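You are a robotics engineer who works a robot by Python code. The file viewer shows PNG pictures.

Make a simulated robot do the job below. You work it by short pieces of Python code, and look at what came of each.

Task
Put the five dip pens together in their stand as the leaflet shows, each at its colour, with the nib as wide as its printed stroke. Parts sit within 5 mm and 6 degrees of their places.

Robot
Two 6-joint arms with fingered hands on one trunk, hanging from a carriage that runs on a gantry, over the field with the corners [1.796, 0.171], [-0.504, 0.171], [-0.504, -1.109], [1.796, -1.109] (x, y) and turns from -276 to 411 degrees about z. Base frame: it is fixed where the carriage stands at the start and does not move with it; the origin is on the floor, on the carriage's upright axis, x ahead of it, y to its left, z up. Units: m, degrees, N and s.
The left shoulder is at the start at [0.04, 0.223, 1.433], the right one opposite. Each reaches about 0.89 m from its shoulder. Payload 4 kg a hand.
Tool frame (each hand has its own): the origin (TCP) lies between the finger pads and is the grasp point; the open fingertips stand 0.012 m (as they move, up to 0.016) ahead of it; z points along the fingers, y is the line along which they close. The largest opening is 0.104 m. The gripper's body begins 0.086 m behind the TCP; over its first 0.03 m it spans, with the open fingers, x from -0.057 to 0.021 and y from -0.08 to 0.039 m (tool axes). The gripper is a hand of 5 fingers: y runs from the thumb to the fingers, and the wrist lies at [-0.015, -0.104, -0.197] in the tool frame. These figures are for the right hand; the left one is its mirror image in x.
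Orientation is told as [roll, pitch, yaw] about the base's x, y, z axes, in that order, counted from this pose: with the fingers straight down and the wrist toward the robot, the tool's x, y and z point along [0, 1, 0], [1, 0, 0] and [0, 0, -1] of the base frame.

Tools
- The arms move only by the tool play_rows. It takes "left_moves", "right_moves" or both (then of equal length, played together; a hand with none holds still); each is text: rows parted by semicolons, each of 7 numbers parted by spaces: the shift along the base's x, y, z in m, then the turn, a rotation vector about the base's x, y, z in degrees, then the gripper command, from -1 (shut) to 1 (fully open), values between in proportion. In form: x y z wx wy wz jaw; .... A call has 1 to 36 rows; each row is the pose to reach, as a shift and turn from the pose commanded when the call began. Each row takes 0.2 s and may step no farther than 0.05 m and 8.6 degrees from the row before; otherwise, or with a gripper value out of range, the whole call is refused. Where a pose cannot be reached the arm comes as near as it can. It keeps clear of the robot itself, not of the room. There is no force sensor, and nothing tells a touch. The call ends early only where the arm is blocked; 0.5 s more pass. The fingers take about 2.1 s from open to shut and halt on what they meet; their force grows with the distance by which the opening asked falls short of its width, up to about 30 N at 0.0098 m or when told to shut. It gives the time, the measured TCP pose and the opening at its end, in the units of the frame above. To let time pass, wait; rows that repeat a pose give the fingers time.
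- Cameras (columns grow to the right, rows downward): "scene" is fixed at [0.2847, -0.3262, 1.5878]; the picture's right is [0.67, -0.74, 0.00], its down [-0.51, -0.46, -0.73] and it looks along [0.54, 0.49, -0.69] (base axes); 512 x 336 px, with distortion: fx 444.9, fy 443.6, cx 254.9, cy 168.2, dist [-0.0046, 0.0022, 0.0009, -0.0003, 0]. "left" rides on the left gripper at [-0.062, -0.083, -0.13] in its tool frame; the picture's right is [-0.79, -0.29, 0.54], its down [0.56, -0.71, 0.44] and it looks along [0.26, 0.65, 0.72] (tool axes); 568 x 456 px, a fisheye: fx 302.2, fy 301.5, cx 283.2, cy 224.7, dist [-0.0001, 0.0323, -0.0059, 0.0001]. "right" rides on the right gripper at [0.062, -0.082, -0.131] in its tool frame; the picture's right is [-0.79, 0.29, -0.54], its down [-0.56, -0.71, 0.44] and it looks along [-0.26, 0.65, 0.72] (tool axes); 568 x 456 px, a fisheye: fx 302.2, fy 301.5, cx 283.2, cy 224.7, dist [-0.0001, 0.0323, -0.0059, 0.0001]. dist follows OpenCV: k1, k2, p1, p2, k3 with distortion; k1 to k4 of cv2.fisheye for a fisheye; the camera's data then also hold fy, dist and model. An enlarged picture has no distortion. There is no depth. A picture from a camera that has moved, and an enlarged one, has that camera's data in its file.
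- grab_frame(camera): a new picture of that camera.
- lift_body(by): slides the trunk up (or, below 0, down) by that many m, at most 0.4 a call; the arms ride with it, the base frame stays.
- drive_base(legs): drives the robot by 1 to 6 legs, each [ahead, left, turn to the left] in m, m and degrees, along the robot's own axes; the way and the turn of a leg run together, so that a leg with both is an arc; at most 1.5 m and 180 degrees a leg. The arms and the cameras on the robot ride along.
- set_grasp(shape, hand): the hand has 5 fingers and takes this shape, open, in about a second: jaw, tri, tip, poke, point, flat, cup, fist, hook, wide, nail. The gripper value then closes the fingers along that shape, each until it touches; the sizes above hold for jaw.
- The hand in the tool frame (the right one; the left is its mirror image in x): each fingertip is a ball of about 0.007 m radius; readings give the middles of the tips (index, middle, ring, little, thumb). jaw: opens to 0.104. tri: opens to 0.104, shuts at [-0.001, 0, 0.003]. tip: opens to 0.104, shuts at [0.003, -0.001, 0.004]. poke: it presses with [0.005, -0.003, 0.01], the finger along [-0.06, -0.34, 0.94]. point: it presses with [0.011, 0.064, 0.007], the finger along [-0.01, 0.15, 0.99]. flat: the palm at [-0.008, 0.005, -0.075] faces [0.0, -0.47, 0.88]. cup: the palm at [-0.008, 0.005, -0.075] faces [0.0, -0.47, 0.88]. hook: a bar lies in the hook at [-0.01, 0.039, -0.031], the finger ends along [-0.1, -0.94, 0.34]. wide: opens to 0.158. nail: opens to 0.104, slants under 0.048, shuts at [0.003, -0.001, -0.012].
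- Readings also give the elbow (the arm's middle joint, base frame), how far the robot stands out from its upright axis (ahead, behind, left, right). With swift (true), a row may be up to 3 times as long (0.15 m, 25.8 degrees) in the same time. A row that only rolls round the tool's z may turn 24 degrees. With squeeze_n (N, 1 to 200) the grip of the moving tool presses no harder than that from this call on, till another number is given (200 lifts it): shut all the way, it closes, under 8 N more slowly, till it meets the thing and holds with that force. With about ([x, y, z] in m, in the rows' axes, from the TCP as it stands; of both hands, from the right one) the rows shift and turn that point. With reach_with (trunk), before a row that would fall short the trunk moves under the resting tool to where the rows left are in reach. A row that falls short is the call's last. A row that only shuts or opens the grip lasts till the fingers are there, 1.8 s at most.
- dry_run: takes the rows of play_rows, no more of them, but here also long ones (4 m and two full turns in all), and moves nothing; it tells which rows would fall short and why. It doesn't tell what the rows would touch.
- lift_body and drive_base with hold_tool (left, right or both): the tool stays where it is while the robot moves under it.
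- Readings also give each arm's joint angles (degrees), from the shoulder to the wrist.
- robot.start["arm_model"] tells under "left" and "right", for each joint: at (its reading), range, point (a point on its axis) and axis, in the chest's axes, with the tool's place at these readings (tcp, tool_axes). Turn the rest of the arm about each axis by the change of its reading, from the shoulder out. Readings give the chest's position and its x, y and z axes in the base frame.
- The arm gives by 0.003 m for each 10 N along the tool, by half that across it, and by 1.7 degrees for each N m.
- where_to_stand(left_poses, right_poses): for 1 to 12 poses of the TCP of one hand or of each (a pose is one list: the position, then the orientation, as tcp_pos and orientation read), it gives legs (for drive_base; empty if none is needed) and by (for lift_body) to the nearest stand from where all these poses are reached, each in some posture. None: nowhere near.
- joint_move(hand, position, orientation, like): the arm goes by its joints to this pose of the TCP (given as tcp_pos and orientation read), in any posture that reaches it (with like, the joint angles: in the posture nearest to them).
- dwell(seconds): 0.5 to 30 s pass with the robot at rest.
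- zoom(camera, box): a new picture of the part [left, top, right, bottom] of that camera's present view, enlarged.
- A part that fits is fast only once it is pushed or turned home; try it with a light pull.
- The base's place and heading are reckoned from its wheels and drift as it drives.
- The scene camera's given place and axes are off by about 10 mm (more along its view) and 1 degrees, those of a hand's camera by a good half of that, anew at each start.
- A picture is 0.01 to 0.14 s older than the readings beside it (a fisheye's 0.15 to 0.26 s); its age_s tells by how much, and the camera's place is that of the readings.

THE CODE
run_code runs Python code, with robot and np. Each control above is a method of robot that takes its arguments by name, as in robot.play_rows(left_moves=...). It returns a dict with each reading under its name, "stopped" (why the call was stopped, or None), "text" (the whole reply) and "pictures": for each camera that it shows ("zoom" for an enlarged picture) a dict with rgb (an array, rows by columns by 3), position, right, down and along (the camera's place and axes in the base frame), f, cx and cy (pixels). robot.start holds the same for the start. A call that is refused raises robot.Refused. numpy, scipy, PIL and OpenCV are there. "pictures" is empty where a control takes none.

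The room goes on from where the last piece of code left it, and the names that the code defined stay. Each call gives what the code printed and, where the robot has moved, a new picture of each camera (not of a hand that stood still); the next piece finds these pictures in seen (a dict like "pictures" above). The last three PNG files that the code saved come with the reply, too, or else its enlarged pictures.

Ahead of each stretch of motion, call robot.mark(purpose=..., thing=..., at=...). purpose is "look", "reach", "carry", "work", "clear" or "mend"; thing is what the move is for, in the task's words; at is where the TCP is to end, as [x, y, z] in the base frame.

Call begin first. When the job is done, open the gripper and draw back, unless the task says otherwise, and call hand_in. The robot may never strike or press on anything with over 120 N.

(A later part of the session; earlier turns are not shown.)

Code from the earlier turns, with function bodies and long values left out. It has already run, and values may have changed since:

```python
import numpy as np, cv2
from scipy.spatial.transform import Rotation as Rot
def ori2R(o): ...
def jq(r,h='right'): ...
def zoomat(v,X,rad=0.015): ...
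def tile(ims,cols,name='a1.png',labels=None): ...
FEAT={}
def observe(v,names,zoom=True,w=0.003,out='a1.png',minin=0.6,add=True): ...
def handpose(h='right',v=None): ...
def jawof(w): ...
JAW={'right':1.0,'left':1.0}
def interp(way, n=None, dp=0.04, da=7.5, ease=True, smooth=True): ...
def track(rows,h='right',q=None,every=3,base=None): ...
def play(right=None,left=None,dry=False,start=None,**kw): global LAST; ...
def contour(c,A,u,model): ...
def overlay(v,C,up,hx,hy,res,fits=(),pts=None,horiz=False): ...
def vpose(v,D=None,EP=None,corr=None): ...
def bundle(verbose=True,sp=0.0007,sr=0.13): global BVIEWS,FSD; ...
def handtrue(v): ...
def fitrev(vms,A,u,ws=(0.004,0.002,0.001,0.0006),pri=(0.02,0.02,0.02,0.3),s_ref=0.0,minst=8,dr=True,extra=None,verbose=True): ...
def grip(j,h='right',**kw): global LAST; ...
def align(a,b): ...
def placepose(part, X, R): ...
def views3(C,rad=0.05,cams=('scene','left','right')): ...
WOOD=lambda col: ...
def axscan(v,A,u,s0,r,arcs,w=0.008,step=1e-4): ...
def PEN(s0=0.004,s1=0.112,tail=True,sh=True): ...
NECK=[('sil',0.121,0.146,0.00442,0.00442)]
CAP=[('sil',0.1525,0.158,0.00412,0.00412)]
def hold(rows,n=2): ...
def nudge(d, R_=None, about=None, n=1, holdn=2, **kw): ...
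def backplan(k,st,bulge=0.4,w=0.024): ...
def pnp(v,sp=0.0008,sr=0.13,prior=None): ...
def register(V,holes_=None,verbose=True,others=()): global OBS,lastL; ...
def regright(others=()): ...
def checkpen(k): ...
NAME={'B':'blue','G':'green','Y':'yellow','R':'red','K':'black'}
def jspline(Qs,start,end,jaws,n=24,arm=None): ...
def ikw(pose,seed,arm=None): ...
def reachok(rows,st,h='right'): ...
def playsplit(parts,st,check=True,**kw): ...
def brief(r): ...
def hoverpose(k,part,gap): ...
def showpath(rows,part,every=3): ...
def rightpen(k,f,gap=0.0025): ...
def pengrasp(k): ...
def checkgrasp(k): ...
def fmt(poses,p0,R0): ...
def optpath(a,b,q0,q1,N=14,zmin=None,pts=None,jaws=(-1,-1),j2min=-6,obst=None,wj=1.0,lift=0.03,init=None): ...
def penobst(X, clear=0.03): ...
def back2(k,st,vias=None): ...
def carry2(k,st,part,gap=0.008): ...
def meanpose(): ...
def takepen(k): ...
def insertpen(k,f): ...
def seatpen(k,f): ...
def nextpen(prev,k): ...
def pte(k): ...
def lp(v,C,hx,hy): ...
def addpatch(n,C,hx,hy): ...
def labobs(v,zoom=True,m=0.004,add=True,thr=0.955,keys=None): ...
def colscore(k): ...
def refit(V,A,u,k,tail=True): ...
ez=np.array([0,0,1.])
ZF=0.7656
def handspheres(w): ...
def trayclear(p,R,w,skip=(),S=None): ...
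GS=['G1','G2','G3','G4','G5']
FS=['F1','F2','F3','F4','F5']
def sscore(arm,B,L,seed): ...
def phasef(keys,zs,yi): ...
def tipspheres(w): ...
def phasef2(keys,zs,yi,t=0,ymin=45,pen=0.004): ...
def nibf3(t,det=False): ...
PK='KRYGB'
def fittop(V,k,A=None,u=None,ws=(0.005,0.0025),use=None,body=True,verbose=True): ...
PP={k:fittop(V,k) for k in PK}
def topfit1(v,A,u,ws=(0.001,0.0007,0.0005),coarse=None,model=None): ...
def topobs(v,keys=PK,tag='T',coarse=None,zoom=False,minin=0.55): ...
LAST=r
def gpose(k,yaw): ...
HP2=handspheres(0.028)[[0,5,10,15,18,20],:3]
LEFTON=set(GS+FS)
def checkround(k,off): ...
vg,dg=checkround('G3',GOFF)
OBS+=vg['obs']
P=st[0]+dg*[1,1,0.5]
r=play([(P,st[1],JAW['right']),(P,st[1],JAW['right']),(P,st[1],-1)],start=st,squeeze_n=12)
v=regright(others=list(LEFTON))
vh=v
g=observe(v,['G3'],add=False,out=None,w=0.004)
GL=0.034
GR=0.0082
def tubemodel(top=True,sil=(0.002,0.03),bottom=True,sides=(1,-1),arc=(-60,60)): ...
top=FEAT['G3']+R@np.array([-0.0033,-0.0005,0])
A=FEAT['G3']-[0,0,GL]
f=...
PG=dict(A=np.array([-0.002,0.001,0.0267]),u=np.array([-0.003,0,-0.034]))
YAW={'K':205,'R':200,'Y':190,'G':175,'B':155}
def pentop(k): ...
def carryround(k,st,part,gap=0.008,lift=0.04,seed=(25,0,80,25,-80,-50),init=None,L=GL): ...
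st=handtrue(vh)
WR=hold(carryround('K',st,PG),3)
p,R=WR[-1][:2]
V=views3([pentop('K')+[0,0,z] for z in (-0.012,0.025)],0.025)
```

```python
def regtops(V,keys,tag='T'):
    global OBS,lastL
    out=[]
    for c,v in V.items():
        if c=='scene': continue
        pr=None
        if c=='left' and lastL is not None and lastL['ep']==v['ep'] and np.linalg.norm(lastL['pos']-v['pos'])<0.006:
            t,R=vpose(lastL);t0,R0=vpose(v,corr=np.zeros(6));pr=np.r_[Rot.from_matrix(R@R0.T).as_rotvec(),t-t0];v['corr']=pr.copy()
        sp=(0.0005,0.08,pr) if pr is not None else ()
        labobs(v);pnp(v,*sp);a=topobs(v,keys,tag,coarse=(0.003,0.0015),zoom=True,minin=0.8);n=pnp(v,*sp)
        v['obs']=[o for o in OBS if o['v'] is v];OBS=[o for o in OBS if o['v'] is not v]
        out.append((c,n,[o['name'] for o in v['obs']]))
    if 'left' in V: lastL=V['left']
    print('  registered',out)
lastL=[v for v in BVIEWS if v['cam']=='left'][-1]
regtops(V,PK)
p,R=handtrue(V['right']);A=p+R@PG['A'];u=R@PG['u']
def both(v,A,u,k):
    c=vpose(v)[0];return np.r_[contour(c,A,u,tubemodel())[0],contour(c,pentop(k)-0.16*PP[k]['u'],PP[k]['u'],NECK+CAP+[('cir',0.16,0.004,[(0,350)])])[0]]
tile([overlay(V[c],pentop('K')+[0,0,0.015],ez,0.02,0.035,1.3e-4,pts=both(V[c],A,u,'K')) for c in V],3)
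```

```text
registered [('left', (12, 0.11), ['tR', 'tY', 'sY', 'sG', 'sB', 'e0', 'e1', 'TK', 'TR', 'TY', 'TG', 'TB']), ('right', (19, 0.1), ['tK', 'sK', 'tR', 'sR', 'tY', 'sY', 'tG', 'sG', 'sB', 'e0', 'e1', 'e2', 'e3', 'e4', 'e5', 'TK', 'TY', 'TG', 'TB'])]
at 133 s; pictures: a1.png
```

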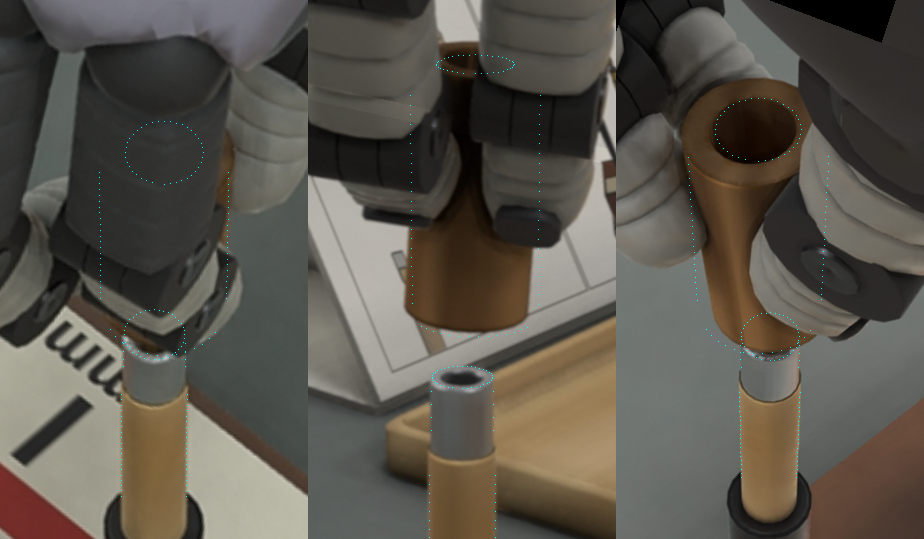

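```python
def chromascore(c,lim=0.15):
    c=np.array(c,float);c/=c.sum()
    return lambda col:-np.minimum(np.linalg.norm(col/(col.sum(-1,keepdims=True)+6)-c,axis=-1),lim)*700
CORK=chromascore((110,70,35),0.16)
def fittube(V,A,u,k,ws=(0.004,0.002),left=(0.001,0.012),show=True,use=('left','right')):
    mL=[('sil',left[0],left[1],GR,GR),('cir',0.0003,GR-0.0002,[(-60,60)])]
    mR=[('sil',0.001,0.014,GR,GR),('cir',0.0003,GR-0.0002,[(-80,60)])];mT=[('cir',GL,0.0049,[(0,350)])]
    DARK=lambda col:-np.minimum(col.mean(-1),70)*4
    vms=[(V[c],mR if c=='right' else mL,CORK) for c in use]+[(V['right'],mT,DARK)]
    f=fitrev(vms,A,u,ws=ws,s_ref=0.015,verbose=False,pri=(0.005,0.005,0.005,0.15))
    vms=[(V[c],mR+mT+[('cir',GL-0.0002,GR-0.0002,[(0,350)])] if c=='right' else mL) for c in use]
    f=fitrev(vms,f['A'],f['u'],ws=(0.001,0.0006,0.0004),s_ref=0.0)
    p,R=handtrue(V['right']);f['hand']=dict(A=(f['A']-p)@R,u=f['u']@R)
    print('in tool',f['hand']['A'],f['hand']['u'],'| bottom-top mm',((f['A']-pentop(k))*1e3).round(2),'lean',np.degrees((f['u']-PP[k]['u'])[:2]).round(2))
    if show: tile([overlay(V[c],f['A']+[0,0,0.008],ez,0.016,0.03,1.3e-4,[f],pts=contour(vpose(V[c])[0],pentop(k)-0.16*PP[k]['u'],PP[k]['u'],NECK+CAP)[0]) for c in V],3)
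    return f
f=fittube(V,A,u,'K')
```

```text
fit A [0.4871 0.0728 0.9379] u [-0.0063 -0.0764  0.9971] sd mm [0.12 0.09 0.09] deg [0.28 0.2 ] dr [-0.02  0.07] ['l 27/32', 'r 75/114']
in tool [-0.0036 -0.0003  0.0264] [-0.0198  0.0414 -0.9989] | bottom-top mm [0.99 0.14 9.04] lean [-0.59 -4.61]
at 133 s; pictures: a1.png
```

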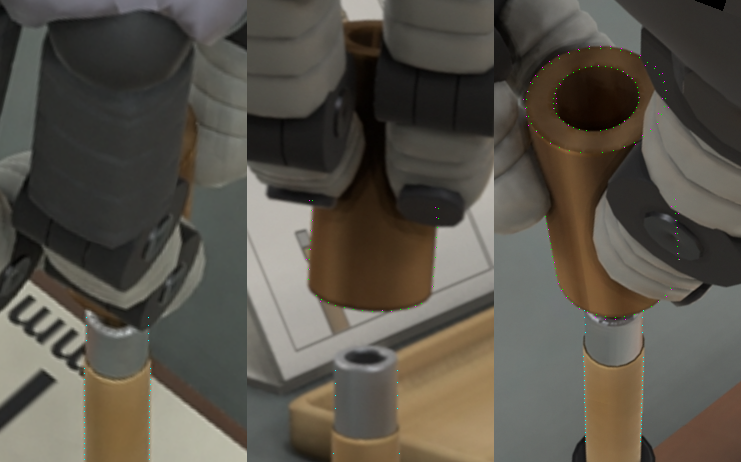

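```python
def alignpose(part,k,z,R):
    R=align(R@part['u'],PP[k]['u'])@R;return pentop(k)+PP[k]['u']*z-R@part['A'],R
def meastube(k,A,u,keys=None,**kw):
    global V
    V=views3([pentop(k)+[0,0,z] for z in (-0.008,0.022)],0.025,cams=('left','right'))
    regtops(V,keys if keys is not None else PK);return fittube(V,A,u,k,**kw)
def righttube(k,f,gap=0.0025):
    st=handtrue(V['right']);E=alignpose(f['hand'],k,gap,st[1])
    playsplit([(None,hold(interp([(*st,-1),(*E,-1)],n=2,ease=False),3))],st)
    return meastube(k,pentop(k)+[0,0,gap],PP[k]['u'],ws=(0.002,))
f=righttube('K',f)
```

```text
t 133.8 stopped None tcp [0.4888, 0.0713, 0.9579] [-0.7, -2.6, -155.1] w 0.0083 q [12.8, -5.5, 0.0, 97.6, 29.5, -90.9, -59.3] z 1.4326
  off target mm [-1.49 -0.09  1.19] deg [-0.22 -0.28 -0.17]
  registered [('left', (12, 0.12), ['tR', 'tY', 'sY', 'sG', 'sB', 'e0', 'e1', 'TK', 'TR', 'TY', 'TG', 'TB']), ('right', (16, 0.12), ['tK', 'sK', 'tR', 'sR', 'tY', 'sY', 'sG', 'e0', 'e1', 'e2', 'e3', 'e4', 'TK', 'TY', 'TG', 'TB'])]
fit A [0.4863 0.0737 0.9322] u [0.0115 0.0015 0.9999] sd mm [0.13 0.1  0.11] deg [0.29 0.21] dr [-0.    0.06] ['l 23/32', 'r 77/114']
in tool [-0.0034 -0.0006  0.0263] [-0.0105  0.0348 -0.9993] | bottom-top mm [0.17 1.02 3.31] lean [ 0.43 -0.15]
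at 134 s; pictures: scene, right, a1.png
```

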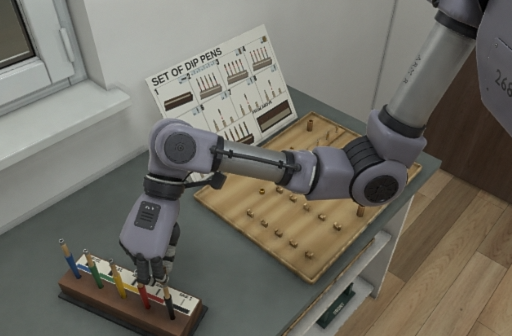

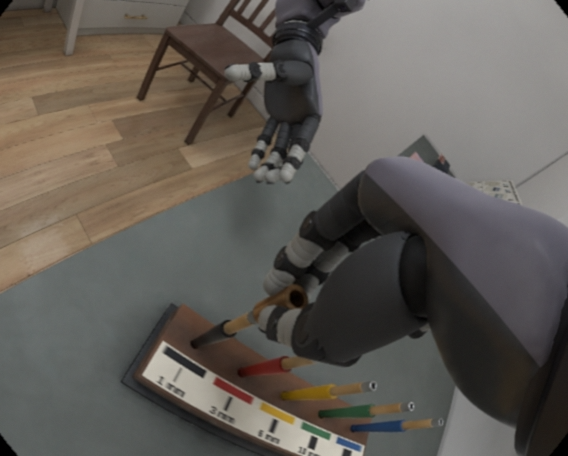

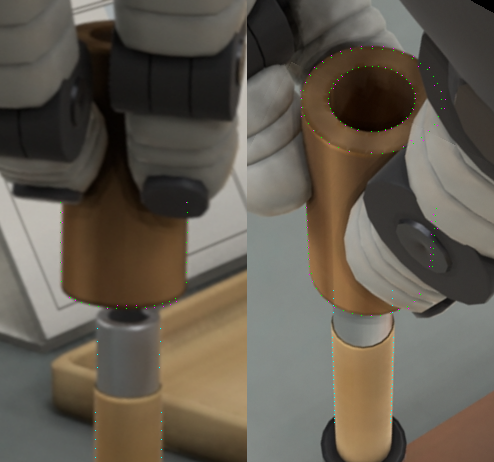

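```python
d=pentop('K')+[0,0,0.001]-f['A'];nudge(d,holdn=3)
f=meastube('K',f['A']+d,f['u'],ws=(0.0015,))
```

```text
t 134.7 stopped None tcp [0.4885, 0.0694, 0.9553] [-0.8, -2.6, -155.0] w 0.0082 q [12.6, -5.7, 0.0, 97.3, 29.4, -90.4, -59.6] z 1.4326
  off target mm [ 0.17  0.3  -2.01] deg [0.12 0.13 0.05]
  registered [('left', (12, 0.12), ['tR', 'tY', 'sY', 'sG', 'sB', 'e0', 'e1', 'TK', 'TR', 'TY', 'TG', 'TB']), ('right', (15, 0.08), ['tK', 'sK', 'tR', 'sR', 'tY', 'sY', 'sG', 'e0', 'e1', 'e2', 'e3', 'e4', 'TY', 'TG', 'TB'])]
fit A [0.4865 0.0726 0.9288] u [0.012  0.0049 0.9999] sd mm [0.12 0.09 0.1 ] deg [0.26 0.2 ] dr [-0.02  0.06] ['l 28/32', 'r 79/114']
in tool [-0.0036 -0.0004  0.0265] [-0.0139  0.0328 -0.9994] | bottom-top mm [ 0.4  -0.11 -0.12] lean [0.46 0.04]
at 135 s; pictures: scene, right, a1.png
```

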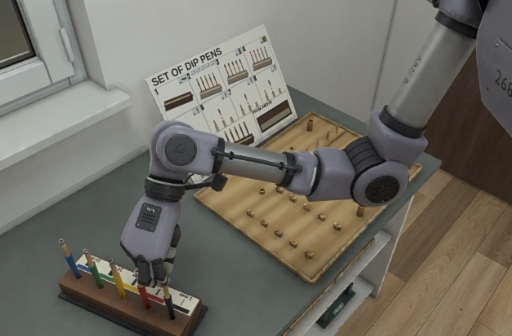

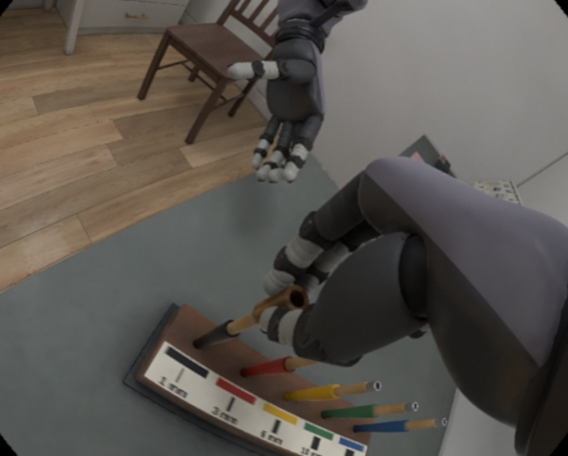

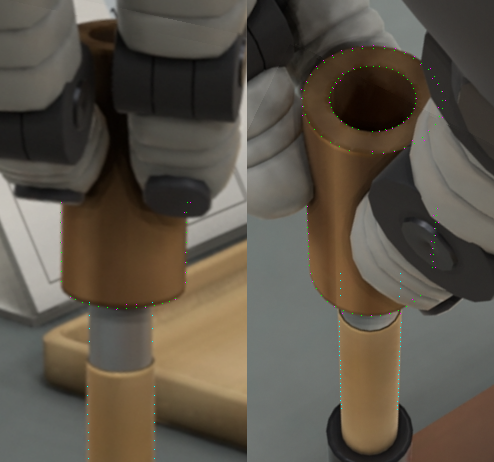

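```python
def slide(k,f,zs,holdn=2,mk=None,**kw):
    st=handtrue(V['right']);rows=[(*alignpose(f['hand'],k,z,st[1]),JAW['right']) for z in zs]
    return playsplit([(mk,hold(rows,holdn))],st,**kw)
slide('K',f,[-0.002,-0.005,-0.009,-0.013,-0.018],3)
f=meastube('K',pentop('K')-[0,0,0.018],PP['K']['u'],keys='RYGB')
```

```text
t 136.4 stopped None tcp [0.4855, 0.0698, 0.9425] [-1.2, -2.1, -155.1] w 0.0083 q [12.6, -6.1, 0.0, 95.0, 28.4, -88.3, -61.0] z 1.4325
  off target mm [-3.49 -0.38  6.96] deg [ 0.48  0.27 -0.21]
  registered [('left', (11, 0.14), ['tR', 'tY', 'sY', 'sG', 'sB', 'e0', 'e1', 'TR', 'TY', 'TG', 'TB']), ('right', (15, 0.12), ['tK', 'sK', 'tR', 'sR', 'tY', 'sY', 'sG', 'e0', 'e1', 'e2', 'e3', 'e4', 'TY', 'TG', 'TB'])]
fit A [0.4838 0.0744 0.9126] u [ 0.0561 -0.0987  0.9935] sd mm [0.21 0.13 0.26] deg [0.57 0.38] dr [-0.   -0.01] ['l 13/32', 'r 27/114']
in tool [-0.0047 -0.0018  0.0303] [ 0.0925  0.0305 -0.9952] | bottom-top mm [ -2.28   1.68 -16.26] lean [ 2.99 -5.89]
at 136 s; pictures: scene, right, a1.png
```

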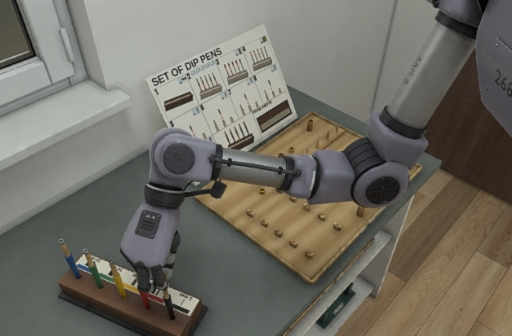

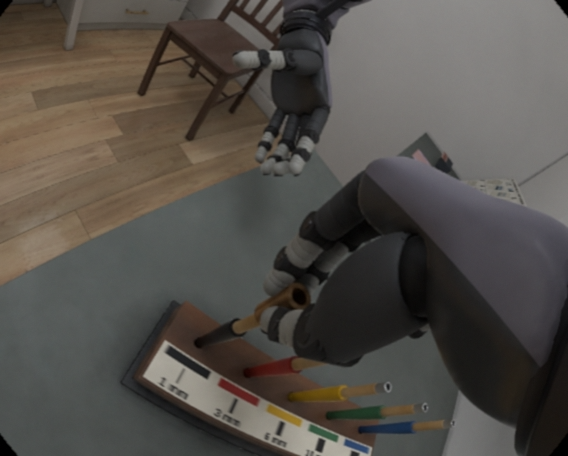

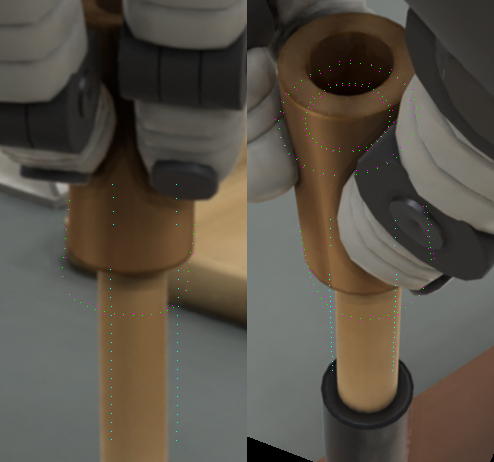

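```python
def fitneck(V,k,smax,show=False,smin=0.117):
    # the holder's pose from its bare neck and coloured body, pivoting in its hole
    A=PP[k]['A'];u=PP[k]['u'];piv=lambda A_,u_:np.r_[(A_+u_*0.02-FEAT['h'+k])[:2]/7e-4,(A_[2]-A[2])/2e-4]
    for c in V: zoomat(V[c],A+u*0.105,0.02)
    ms=lambda c:[('sil',smin+0.003,smax,0.00442,0.00442)] if smax>smin+0.005 else []
    f=fitrev([(V[c],ms(c),WOOD) for c in V if ms(c)]+[(V[c],PEN(0.085,0.112,False,False),colscore(k)) for c in V],A,u,ws=(0.004,0.002),s_ref=0.12,verbose=False,extra=piv)
    f=fitrev([(V[c],ms(c)+PEN(0.07,0.112,False,False)) for c in V],f['A'],f['u'],ws=(0.001,0.0006,0.0004),s_ref=0.12,extra=piv)
    print('  holder top moved mm',((f['A']+0.16*f['u']-pentop(k))*1e3).round(2));return f
f=fittube(V,pentop('K')+[-0.0015,0,-0.0105],ez,'K')
g=fitneck(V,'K',0.138)
def rel(f,g):
    s=(f['A']-g['A'])@g['u'];d=f['A']-g['A']-s*g['u'];print('  sleeve bottom at s %.2f, off axis mm'%(s*1e3),(d*1e3).round(2)[:2],'lean',np.degrees(f['u']-g['u'])[:2].round(2));return s,d
rel(f,g)
tile([overlay(V[c],f['A']+[0,0,0.0],ez,0.016,0.035,1.3e-4,[f,g]) for c in V],3)
```

```text
fit A [0.4846 0.0737 0.9185] u [-0.0456 -0.0445  0.998 ] sd mm [0.13 0.1  0.11] deg [0.29 0.21] dr [-0.02  0.07] ['l 19/32', 'r 74/114']
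in tool [-0.0039 -0.002   0.0243] [ 0.0006  0.1001 -0.995 ] | bottom-top mm [ -1.49   0.98 -10.37] lean [-2.84 -2.78]
fit A [0.4854 0.0716 0.7686] u [-0.0043  0.0152  0.9999] sd mm [0.08 0.04 0.2 ] deg [0.17 0.1 ] dr [0.08 0.07] ['l 58/100', 'r 65/100']
  holder top moved mm [-1.42  1.37 -0.31]
  sleeve bottom at s 149.94, off axis mm [-0.12 -0.24] lean [-2.36 -3.42]
at 136 s; pictures: a1.png
```

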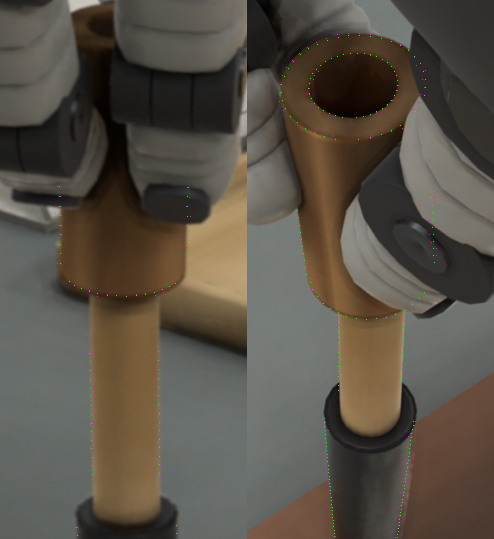

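```python
robot.mark(purpose='mend',thing='cork sleeve for the black pen',at=[0.488,0.070,0.947])
nudge([0,0,0.0100],n=2,holdn=3)
def measboth(k,z,smax=None,A=None,u=None,ws=(0.003,0.0015),show=True):
    global V
    V=views3([pentop(k)+[0,0,zz] for zz in (z-0.012,z+0.02)],0.025,cams=('left','right'))
    regtops(V,[x for x in PK if x!=k and x not in DONE])
    f=fittube(V,pentop(k)+[0,0,z] if A is None else A,ez if u is None else u,k,ws=ws,show=False)
    zz=f['A'][2]-pentop(k)[2]
    g=fitneck(V,k,min(0.147,0.16+zz-0.007));s,d=rel(f,g)
    if show: tile([overlay(V[c],f['A'],ez,0.016,0.033,1.4e-4,[f,g]) for c in V],3)
    return f,g
DONE=[]
f,g=measboth('K',-0.008)
```

```text
t 137.5 stopped None tcp [0.4878, 0.0697, 0.9482] [-0.9, -2.2, -155.1] w 0.0081 q [12.6, -6.1, 0.0, 96.2, 28.5, -89.6, -60.3] z 1.4324
  off target mm [ 1.75 -0.51 -5.32] deg [-0.11 -0.31  0.09]
  registered [('left', (11, 0.1), ['tR', 'tY', 'sY', 'sG', 'sB', 'e0', 'e1', 'TR', 'TY', 'TG', 'TB']), ('right', (15, 0.09), ['tK', 'sK', 'tR', 'sR', 'tY', 'sY', 'sG', 'e0', 'e1', 'e2', 'e3', 'e4', 'TY', 'TG', 'TB'])]
fit A [0.4863 0.0728 0.923 ] u [-0.0192 -0.0221  0.9996] sd mm [0.14 0.11 0.11] deg [0.3  0.23] dr [0.01 0.05] ['l 17/32', 'r 75/114']
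in tool [-0.0039 -0.0012  0.0259] [-0.0049  0.0641 -0.9979] | bottom-top mm [ 0.17  0.14 -5.91] lean [-1.33 -1.5 ]
fit A [0.4853 0.072  0.7686] u [0.0044 0.0054 1.    ] sd mm [0.07 0.03 0.2 ] deg [0.15 0.08] dr [0.11 0.08] ['l 76/114', 'r 73/114']
  holder top moved mm [-0.09  0.13 -0.29]
  sleeve bottom at s 154.38, off axis mm [0.28 0.04] lean [-1.35 -1.57]
at 138 s; pictures: scene, right, a1.png
```

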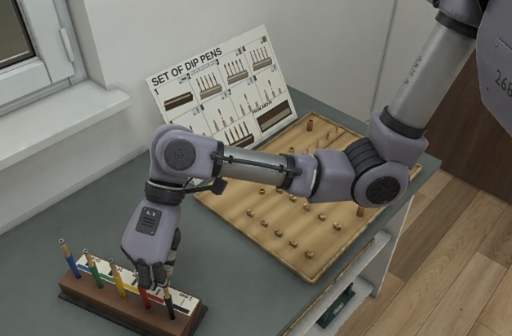

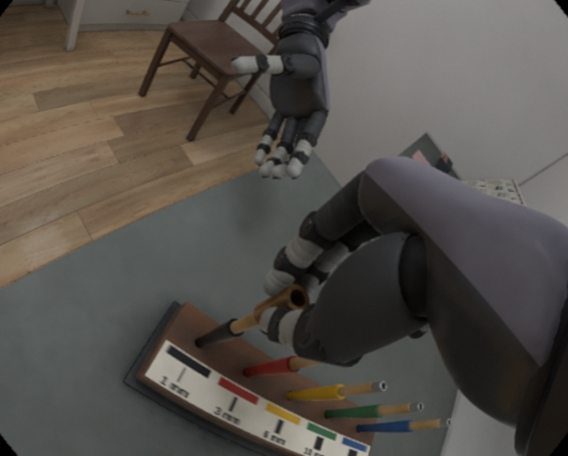

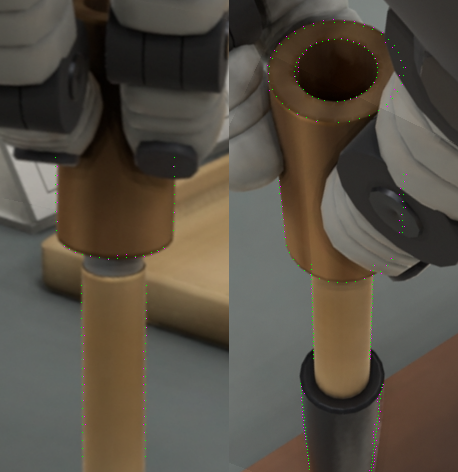

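```python
def leanpose(part,k,z,b,th,e,R,axis=None):
    e=np.array([e[0],e[1],0.]);e/=np.linalg.norm(e);u=PP[k]['u']+e*np.tan(np.radians(th));u/=np.linalg.norm(u)
    R=align(R@part['u'],u)@R;return pentop(k)+PP[k]['u']*z+e*b-R@part['A'],R
st=handtrue(V['right']);e=(-0.65,-0.76)
WR=[(*leanpose(f['hand'],'K',z*1e-3,b*1e-3,th,e,st[1]),-1) for z,b,th in [(-7,1.0,3.6),(-8.7,1.6,3.9),(-10.2,1.9,3.9),(-11.7,2.1,3.8),(-13.2,1.9,3.3)]]
playsplit([(('work','cork sleeve for the black pen',[0.487,0.07,0.909]),hold(WR,3))],st)
f,g=measboth('K',-0.012,A=pentop('K')+[-0.001,-0.001,-0.012],u=np.array([-0.035,-0.04,1]))
```

```text
t 139.2 stopped None tcp [0.4866, 0.0671, 0.9418] [-1.4, -0.8, -155.2] w 0.0081 q [12.7, -7.3, 0.0, 94.8, 25.8, -89.0, -61.2] z 1.4324
  off target mm [-0.62  0.64  0.25] deg [ 0.14 -0.39 -0.08]
  registered [('left', (11, 0.11), ['tR', 'tY', 'sY', 'sG', 'sB', 'e0', 'e1', 'TR', 'TY', 'TG', 'TB']), ('right', (18, 0.08), ['tK', 'sK', 'tR', 'sR', 'tY', 'sY', 'tG', 'sG', 'sB', 'e0', 'e1', 'e2', 'e3', 'e4', 'e5', 'TY', 'TG', 'TB'])]
fit A [0.485  0.0715 0.9162] u [-0.0321 -0.045   0.9985] sd mm [0.13 0.1  0.12] deg [0.29 0.2 ] dr [-0.02  0.06] ['l 19/32', 'r 78/114']
in tool [-0.0038 -0.0015  0.0255] [ 0.0026  0.061  -0.9981] | bottom-top mm [ -1.13  -1.25 -12.68] lean [-2.06 -2.81]
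fit A [0.4859 0.072  0.7686] u [-0.0075 -0.0015  1.    ] sd mm [0.08 0.04 0.2 ] deg [0.17 0.1 ] dr [0.09 0.09] ['l 62/102', 'r 59/102']
  holder top moved mm [-1.39 -0.93 -0.29]
  sleeve bottom at s 147.61, off axis mm [ 0.16 -0.34] lean [-1.41 -2.49]
at 139 s; pictures: scene, right, a1.png
```

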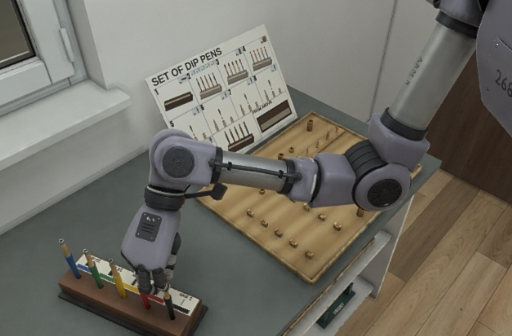

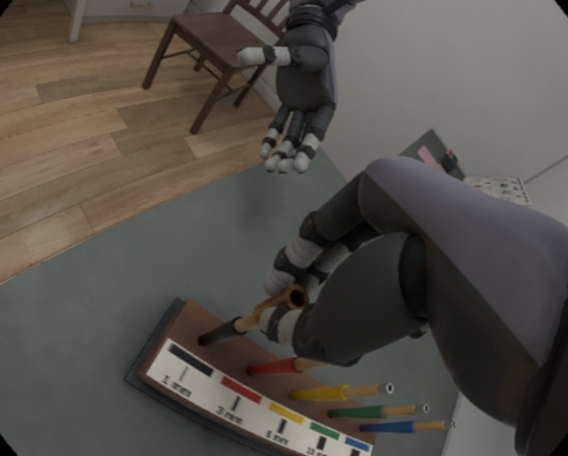

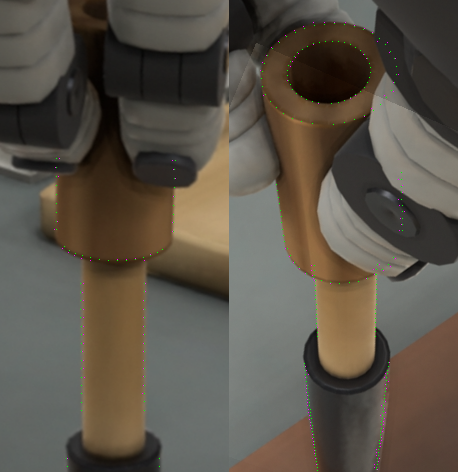

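```python
st=handtrue(V['right'])
WR=[(*leanpose(f['hand'],'K',z*1e-3,b*1e-3,th,e,st[1]),-1) for z,b,th in [(-16,0.9,1.8),(-22,0.3,0.5),(-31,0,0),(-40,0,0),(-45,0,0),(-48,0,0)]]
playsplit([(None,hold(WR,3))],st)
f,g=measboth('K',-0.0457)
```

```text
t 141.1 stopped None tcp [0.488, 0.0703, 0.9067] [0.2, -4.1, -155.0] w 0.0082 q [12.3, -3.9, 0.0, 88.8, 33.2, -82.8, -63.7] z 1.4324
  off target mm [-2.52  0.14  1.91] deg [ 0.    0.42 -0.17]
  registered [('left', (11, 0.12), ['tR', 'tY', 'sY', 'sG', 'sB', 'e0', 'e1', 'TR', 'TY', 'TG', 'TB']), ('right', (15, 0.1), ['tK', 'sK', 'tR', 'sR', 'tY', 'sY', 'sG', 'e0', 'e1', 'e2', 'e3', 'e4', 'TY', 'TG', 'TB'])]
fit A [0.4853 0.0731 0.8823] u [-0.0175  0.0062  0.9998] sd mm [0.12 0.09 0.1 ] deg [0.3  0.21] dr [-0.02  0.03] ['l 25/32', 'r 61/114']
in tool [-0.0036 -0.0017  0.0254] [-0.0105  0.0879 -0.9961] | bottom-top mm [ -0.8    0.37 -46.6 ] lean [-1.23  0.12]
fit A [0.4862 0.0726 0.7686] u [-0.0097  0.0027  0.9999] sd mm [0.22 0.15 0.2 ] deg [0.34 0.23] dr [0.12 0.02] ['l 48/70', 'r 32/70']
  holder top moved mm [-1.46  0.31 -0.3 ]
  sleeve bottom at s 113.70, off axis mm [0.21 0.18] lean [-0.45  0.2 ]
at 141 s; pictures: scene, right, a1.png
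```

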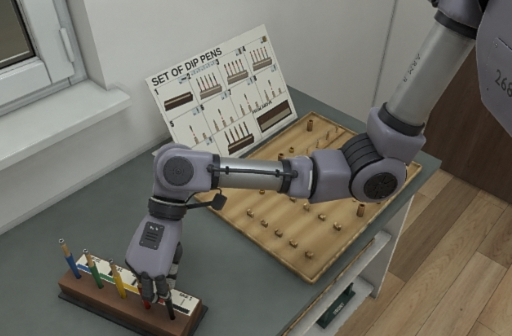

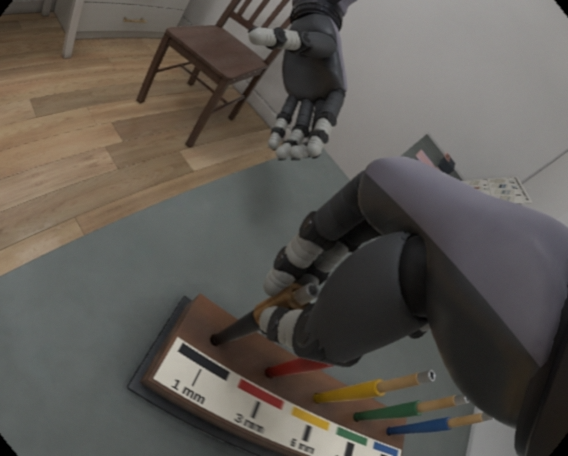

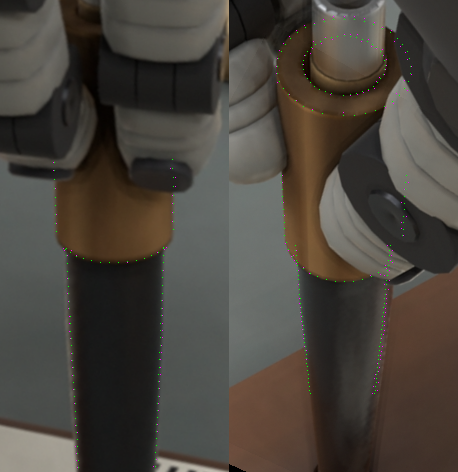

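```python
st=handpose()
WR=[(st[0]+[0,0,z],st[1],-1) for z in (-0.003,-0.0032,-0.0032,0.001,0.0048)]
playsplit([(None,hold(WR,3))],st)
f,g=measboth('K',-0.043)
print('groove height by view',[(c,round(float((lambda t,gg:t[gg.argmax()])(*axscan(V[c],g['A'],g['u'],0.1143,0.0068,[(-40,40)],0.005))*1e3),1)) for c in V])
```

```text
t 142.8 stopped None tcp [0.4871, 0.0708, 0.9104] [0.3, -4.1, -155.0] w 0.0086 q [12.2, -3.9, 0.0, 89.5, 33.1, -83.4, -63.2] z 1.4324
  off target mm [ 2.23  0.41 -2.76] deg [-0.08 -0.02  0.06]
  registered [('left', (11, 0.12), ['tR', 'tY', 'sY', 'sG', 'sB', 'e0', 'e1', 'TR', 'TY', 'TG', 'TB']), ('right', (15, 0.08), ['tK', 'sK', 'tR', 'sR', 'tY', 'sY', 'sG', 'e0', 'e1', 'e2', 'e3', 'e4', 'TY', 'TG', 'TB'])]
fit A [0.486  0.0724 0.8853] u [-0.0045  0.0349  0.9994] sd mm [0.12 0.09 0.1 ] deg [0.29 0.22] dr [-0.02  0.04] ['l 27/32', 'r 57/114']
in tool [-0.0034 -0.0014  0.0256] [-0.0301  0.0637 -0.9975] | bottom-top mm [ -0.17  -0.27 -43.57] lean [-0.48  1.76]
fit A [0.4862 0.0725 0.7686] u [-0.0057 -0.0011  1.    ] sd mm [0.2  0.14 0.2 ] deg [0.33 0.21] dr [0.12 0.03] ['l 51/70', 'r 33/70']
  holder top moved mm [-0.79 -0.42 -0.29]
  sleeve bottom at s 116.72, off axis mm [0.37 0.1 ] lean [0.07 2.06]
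groove height by view [('left', 2.5), ('right', 0.4)]
at 143 s; pictures: scene, right, a1.png
```

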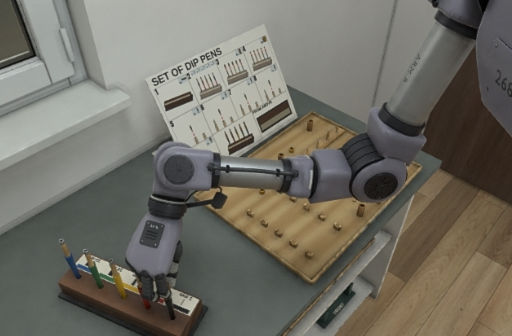

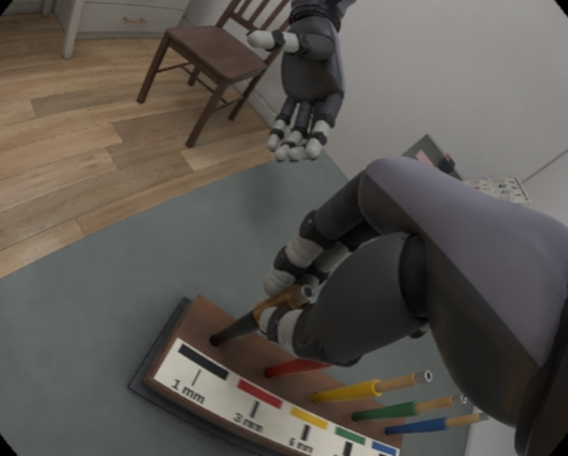

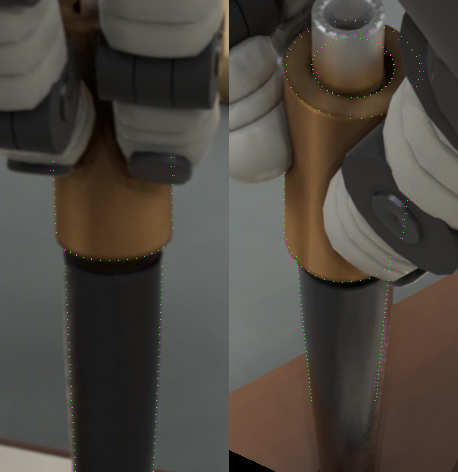

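```python
GOFF=np.array([-0.0036,0.0006,-0.0067])
robot.mark(purpose='carry',thing='cork sleeve for the black pen',at=[0.487,0.071,0.908])
st=handtrue(V['right']);E=alignpose(f['hand'],'K',-0.0463,st[1]);r=play([(*E,-1)],start=st)
WOPEN=0.028
def gotoround(st,part,yaw,seed,prevname,name,off=None,init=None,w=WOPEN,S=None,up=0.036,show=4):
    off=GOFF if off is None else off;R=ori2R([0,0,yaw]);P=FEAT[part]-R@off;j=jawof(w)
    a=(st[0]+[0,0,up],st[1]);b=(P+[0,0,0.04],R)
    W=optpath(a,b,ikw(a,jq(LAST)),ikw(b,seed),pts=HP2,zmin=0.822,jaws=(j,j),lift=0.03,obst=lambda X:penobst(X,0.016),init=init)
    first=[(st[0]+[0,0,0.010],st[1],j),(*a,j)]
    rest=interp(W,dp=0.042,da=8.0)+[(P+[0,0,0.02],R,j),(P+[0,0,0.006],R,j),(P,R,j)]
    JAW['right']=j;track(first+rest,every=show)
    cl=min(trayclear(p,R_,w,skip=[part]+[k for k in GS+FS if k not in LEFTON],S=S) for p,R_,_ in rest);print('tray clearance',round(cl,4));assert cl>0.002
    assert reachok((first+rest)[:36],st)
    robot.mark(purpose='clear',thing=prevname,at=a[0].tolist());grip(j)
    playsplit([(None,first),(('reach',name),hold(rest,2))],st)
    return checkround(part,off)
DONE=['K']
vg,dg=gotoround(E,'G5',236,(-47,42,100,80,-61,-116),'cork sleeve for the black pen','cork sleeve for the red pen');print(dg)
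```

```text
t 143.5 stopped None tcp [0.4877, 0.0707, 0.9083] [-1.5, -3.7, -155.0] w 0.0086 q [11.4, -4.8, 0.0, 90.1, 31.3, -82.2, -64.4] z 1.4324
  off target mm [-1.11 -0.06 -0.76] deg [ 0.11 -0.36 -0.25]
   3 [0.548 0.059 0.941] [  4.   2. 106.  39. -90. -62.] 0.0 0.091 elb [ 0.86 -0.11  1.09] w [0.65 0.13 1.13]
   7 [0.708 0.029 0.923] [-19.  26. 121.  62. -81. -68.] 0.0 0.073 elb [ 1.04 -0.09  1.13] w [0.79 0.11 1.11]
   11 [ 0.863 -0.002  0.88 ] [-42.  48. 120.  77. -61. -85.] 0.0 0.062 elb [ 1.16 -0.05  1.24] w [0.92 0.09 1.07]
   15 [ 0.991 -0.027  0.833] [ -56.   53.  109.   87.  -50. -110.] 0.0 0.059 elb [ 1.19 -0.05  1.29] w [1.04 0.07 1.03]
   18 [ 0.991 -0.027  0.793] [ -48.   43.  101.   82.  -58. -115.] 0.0 0.07 elb [ 1.17 -0.08  1.24] w [1.04 0.07 0.99]
track right 19 rows: min sv 0.059 margin 10 err 0.0000 max dq 7
tray clearance 0.0063
t 145.1 stopped None tcp [0.4879, 0.0706, 0.9081] [-1.5, -3.7, -155.0] w 0.0293 q [11.4, -4.7, 0.0, 90.1, 31.3, -82.2, -64.4] z 1.4324
  tips [[0.0073, 0.021, 0.0026], [-0.0106, 0.0213, 0.0039], [0.0001, -0.0218, 0.0036]]
t 146.0 stopped None tcp [0.487, 0.0689, 0.9419] [-1.5, -3.6, -155.0] w 0.029 q [11.8, -5.3, 0.0, 95.8, 30.4, -87.5, -61.3] z 1.4324
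  off target mm [-1.92 -1.08 -1.91] deg [ 0.1  -0.33 -0.15]
t 150.0 stopped None tcp [0.991, -0.0269, 0.793] [0.3, 0.3, -124.1] w 0.029 q [-47.7, 42.5, 0.0, 100.6, 81.1, -57.9, -114.0] z 1.4324
  off target mm [-0.02 -2.63  0.12] deg [ 0.1  -0.35 -0.2 ]
  registered [('right', 1, 0.05)]
part top in tool [-0.0031  0.0004 -0.0068] wanted [-0.0036  0.0006 -0.0067] seen ['G5']
[ 0.0005 -0.0001  0.0001]
at 150 s; pictures: scene, right, a1.png
```

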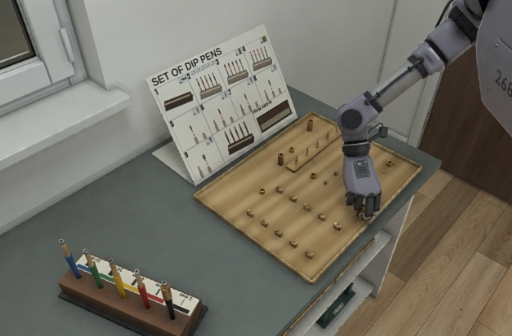

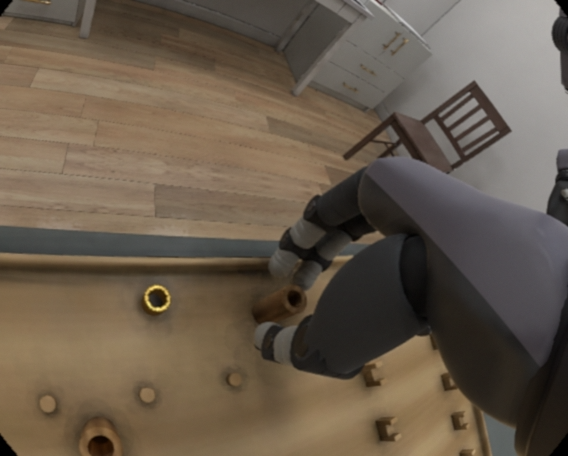

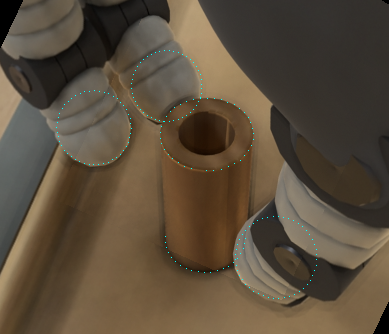

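```python
V_G5=vg;zoomat(V_G5,FEAT['F5']+[0,-0.012,0],0.035)
PG=dict(A=np.array([-0.0035,-0.0005,0.0264]),u=np.array([-0.012,0.035,-1]));PG['u']/=np.linalg.norm(PG['u'])
def taketube(part,k,v,d,init=None,show=5):
    global V
    st=handtrue(v);P=st[0]+d*[1,1,0.5] if np.linalg.norm(d[:2])>0.0009 else st[0]
    JAW['right']=-1;WR=hold(carryround(k,(P,st[1]),PG,gap=0.007,init=init),3);track(WR,every=show);assert reachok(WR[:36],st)
    if P is st[0]: r=grip(-1,squeeze_n=12)
    else: r=play([(P,st[1],jawof(WOPEN)),(P,st[1],jawof(WOPEN)),(P,st[1],-1)],start=st,squeeze_n=12)
    assert 0.005<r['right_gripper_width']<0.017,'grip'
    LEFTON.discard(part)
    playsplit([(('carry','cork sleeve for the %s pen'%NAME[k]),WR)],(P,st[1]))
    return meastube(k,pentop(k)+[0,0,0.007],ez,keys=[x for x in PK if x not in DONE])
f=taketube('G5','R',vg,dg)
```

```text
4 [0.895 0.001 0.875] [-46.  53. 118.  81. -57. -89.] 0.0 0.059 elb [ 1.17 -0.03  1.27] w [0.95 0.1  1.07]
   9 [0.713 0.054 0.94 ] [-17.  32. 121.  66. -81. -63.] 0.0 0.07 elb [ 1.05 -0.05  1.14] w [0.79 0.14 1.13]
   14 [0.523 0.108 0.97 ] [ 12.   4. 101.  39. -92. -56.] 0.0 0.097 elb [ 0.83 -0.07  1.1 ] w [0.62 0.17 1.16]
   19 [0.469 0.122 0.962] [ 20.  -2.  89.  31. -87. -56.] 0.0 0.106 elb [ 0.77 -0.07  1.12] w [0.57 0.17 1.16]
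   21 [0.469 0.122 0.962] [ 20.  -2.  89.  31. -87. -56.] 0.0 0.106 elb [ 0.77 -0.07  1.12] w [0.57 0.17 1.16]
track right 22 rows: min sv 0.059 margin 12 err 0.0000 max dq 7
t 151.3 stopped None tcp [0.9911, -0.0268, 0.7931] [0.3, 0.3, -124.1] w 0.0085 q [-47.8, 42.6, 0.0, 100.6, 81.1, -57.8, -114.0] z 1.4324
  tips [[0.0055, 0.0108, 0.0035], [-0.0095, 0.012, 0.0034], [0.0004, -0.0157, 0.0027]]
t 155.8 stopped None tcp [0.47, 0.1219, 0.9624] [-0.6, -2.3, -159.5] w 0.0082 q [19.7, -1.5, 0.0, 88.9, 31.7, -86.8, -56.2] z 1.4324
  off target mm [-1.09  0.34  0.1 ] deg [-0.03  0.32  0.23]
  registered [('left', (11, 0.16), ['tR', 'tY', 'sY', 'sG', 'sB', 'e0', 'e1', 'TR', 'TY', 'TG', 'TB']), ('right', (19, 0.17), ['tK', 'sK', 'tR', 'sR', 'tY', 'sY', 'tG', 'sG', 'tB', 'sB', 'e0', 'e1', 'e2', 'e3', 'e4', 'e5', 'TR', 'TG', 'TB'])]
fit A [0.468  0.1253 0.9361] u [-0.0169 -0.0035  0.9999] sd mm [0.1  0.09 0.09] deg [0.25 0.2 ] dr [-0.    0.06] ['l 32/32', 'r 79/114']
in tool [-0.0035 -0.0009  0.0268] [-0.0159  0.0592 -0.9981] | bottom-top mm [ 1.01 -0.32  7.2 ] lean [-1.16 -0.31]
at 156 s; pictures: scene, right, a1.png
```

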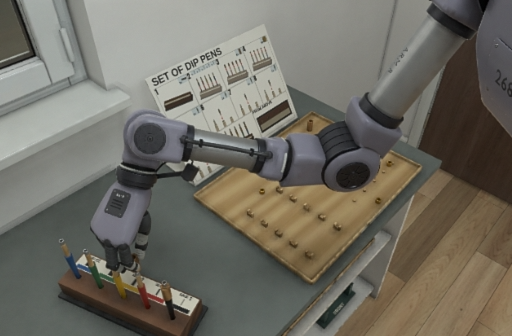

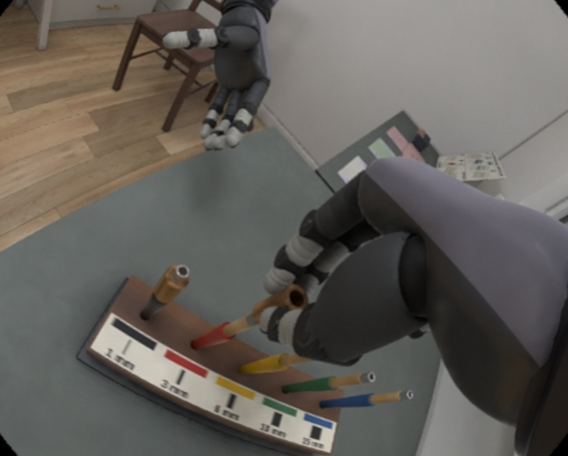

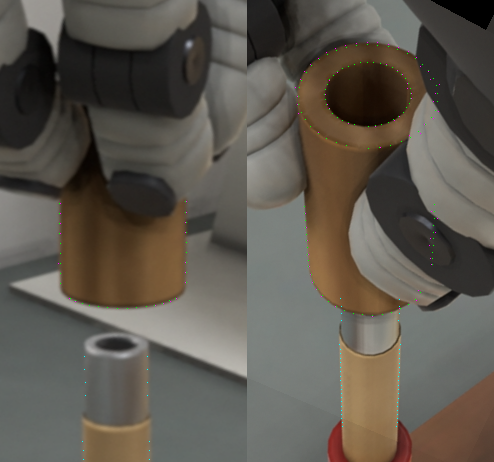

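```python
def pickdir(f,k):
    l=(f['u']-PP[k]['u'])[:2];return l/np.linalg.norm(l) if np.linalg.norm(l)>0.012 else np.array([1.,0])
def approach(k,f,e,gap=0.002,th=3.5):
    st=handtrue(V['right']);E=leanpose(f['hand'],k,gap,0,th,e,st[1]);M=leanpose(f['hand'],k,gap+0.002,0,th,e,st[1])
    playsplit([(None,hold([(*M,-1),(*E,-1)],3))],st)
    return meastube(k,pentop(k)+[0,0,gap],E[1]@f['hand']['u'],keys=[x for x in PK if x not in DONE],ws=(0.002,))
def passstep(k,f,e):
    st=handtrue(V['right'])
    WR=[(*leanpose(f['hand'],k,z*1e-3,b*1e-3,th,e,st[1]),-1) for z,b,th in [(1,0,3.5),(-1.5,0,3.5),(-4.5,0.5,3.6),(-7.5,1.4,3.9),(-10,1.9,3.9),(-11.7,2.1,3.8),(-13.2,1.9,3.3)]]
    playsplit([(('work','cork sleeve for the %s pen'%NAME[k],pentop(k)-[0,0,0.02]),hold(WR,2))],st)
    return measboth(k,-0.012,A=pentop(k)+[*(0.0015*e),-0.012],u=np.array([*(0.055*e),1]),ws=(0.003,0.0015))
def seattube(k,f,e):
    st=handtrue(V['right'])
    WR=[(*leanpose(f['hand'],k,z*1e-3,b*1e-3,th,e,st[1]),-1) for z,b,th in [(-16,0.9,1.8),(-22,0.3,0.5),(-31,0,0),(-40,0,0),(-45,0,0),(-47,0,0)]]
    playsplit([(None,hold(WR,2))],st)
    return measboth(k,-0.0457)+(WR[-1][:2],)
e=pickdir(f,'R');f=approach('R',f,e)
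```

```text
t 156.9 stopped None tcp [0.4664, 0.1211, 0.9569] [-0.6, -0.1, -159.4] w 0.0082 q [20.7, -2.8, 0.0, 86.7, 28.7, -87.1, -56.5] z 1.4324
  off target mm [-1.46 -0.59 -0.  ] deg [ 0.   -0.05 -0.24]
  registered [('left', (11, 0.21), ['tR', 'tY', 'sY', 'sG', 'sB', 'e0', 'e1', 'TR', 'TY', 'TG', 'TB']), ('right', (18, 0.16), ['tK', 'sK', 'tR', 'sR', 'tY', 'sY', 'tG', 'sG', 'tB', 'sB', 'e0', 'e1', 'e2', 'e3', 'e4', 'e5', 'TG', 'TB'])]
fit A [0.4665 0.1252 0.9303] u [-0.054  -0.0157  0.9984] sd mm [0.1  0.1  0.11] deg [0.27 0.21] dr [-0.01  0.06] ['l 25/32', 'r 74/114']
in tool [-0.0035 -0.0009  0.0268] [-0.0138  0.0583 -0.9982] | bottom-top mm [-0.46 -0.47  1.41] lean [-3.29 -1.01]
at 157 s; pictures: scene, right, a1.png
```

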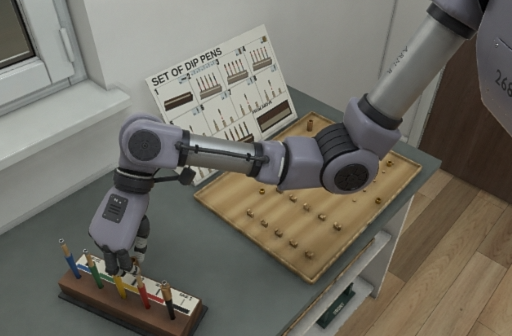

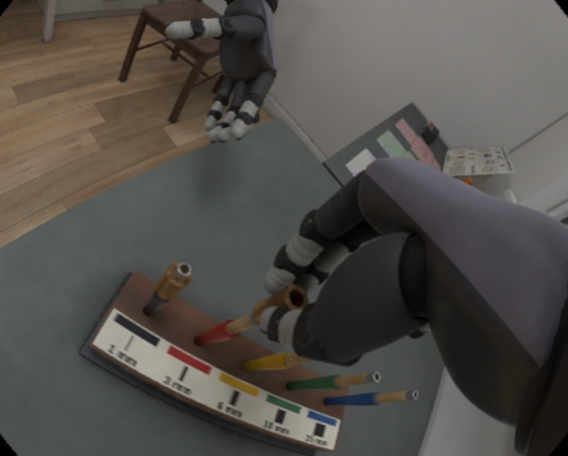

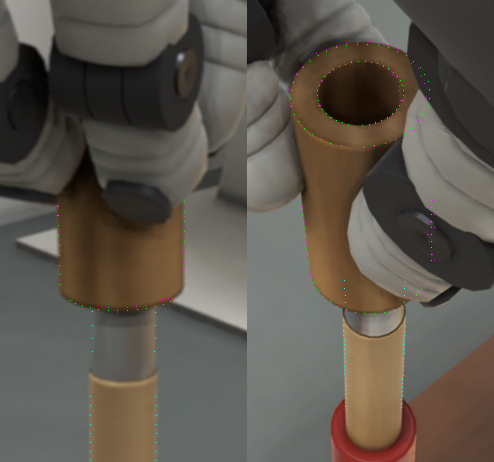

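```python
f,g=passstep('R',f,e)
```

```text
t 158.8 stopped None tcp [0.4673, 0.1221, 0.9416] [-0.6, -0.1, -159.4] w 0.0072 q [20.6, -2.7, 0.0, 84.0, 28.9, -84.7, -57.9] z 1.4324
  off target mm [-0.55  0.52  0.21] deg [ 0.17 -0.15 -0.11]
  registered [('left', (10, 0.2), ['tR', 'tY', 'sY', 'sG', 'sB', 'e0', 'e1', 'TY', 'TG', 'TB']), ('right', (18, 0.15), ['tK', 'sK', 'tR', 'sR', 'tY', 'sY', 'tG', 'sG', 'tB', 'sB', 'e0', 'e1', 'e2', 'e3', 'e4', 'e5', 'TG', 'TB'])]
fit A [0.4654 0.1258 0.9148] u [-0.0263 -0.0367  0.999 ] sd mm [0.11 0.1  0.12] deg [0.29 0.21] dr [-0.01  0.03] ['l 21/32', 'r 74/114']
in tool [-0.0041 -0.0009  0.0267] [ 0.0164  0.0393 -0.9991] | bottom-top mm [ -1.61   0.12 -14.12] lean [-1.7  -2.22]
fit A [0.4683 0.1263 0.7686] u [-0.0188 -0.0046  0.9998] sd mm [0.06 0.05 0.2 ] deg [0.14 0.11] dr [0.06 0.05] ['l 70/100', 'r 43/100']
  holder top moved mm [-1.72 -0.06 -0.34]
  sleeve bottom at s 146.22, off axis mm [-0.15  0.12] lean [-0.43 -1.84]
at 159 s; pictures: scene, right, a1.png
```

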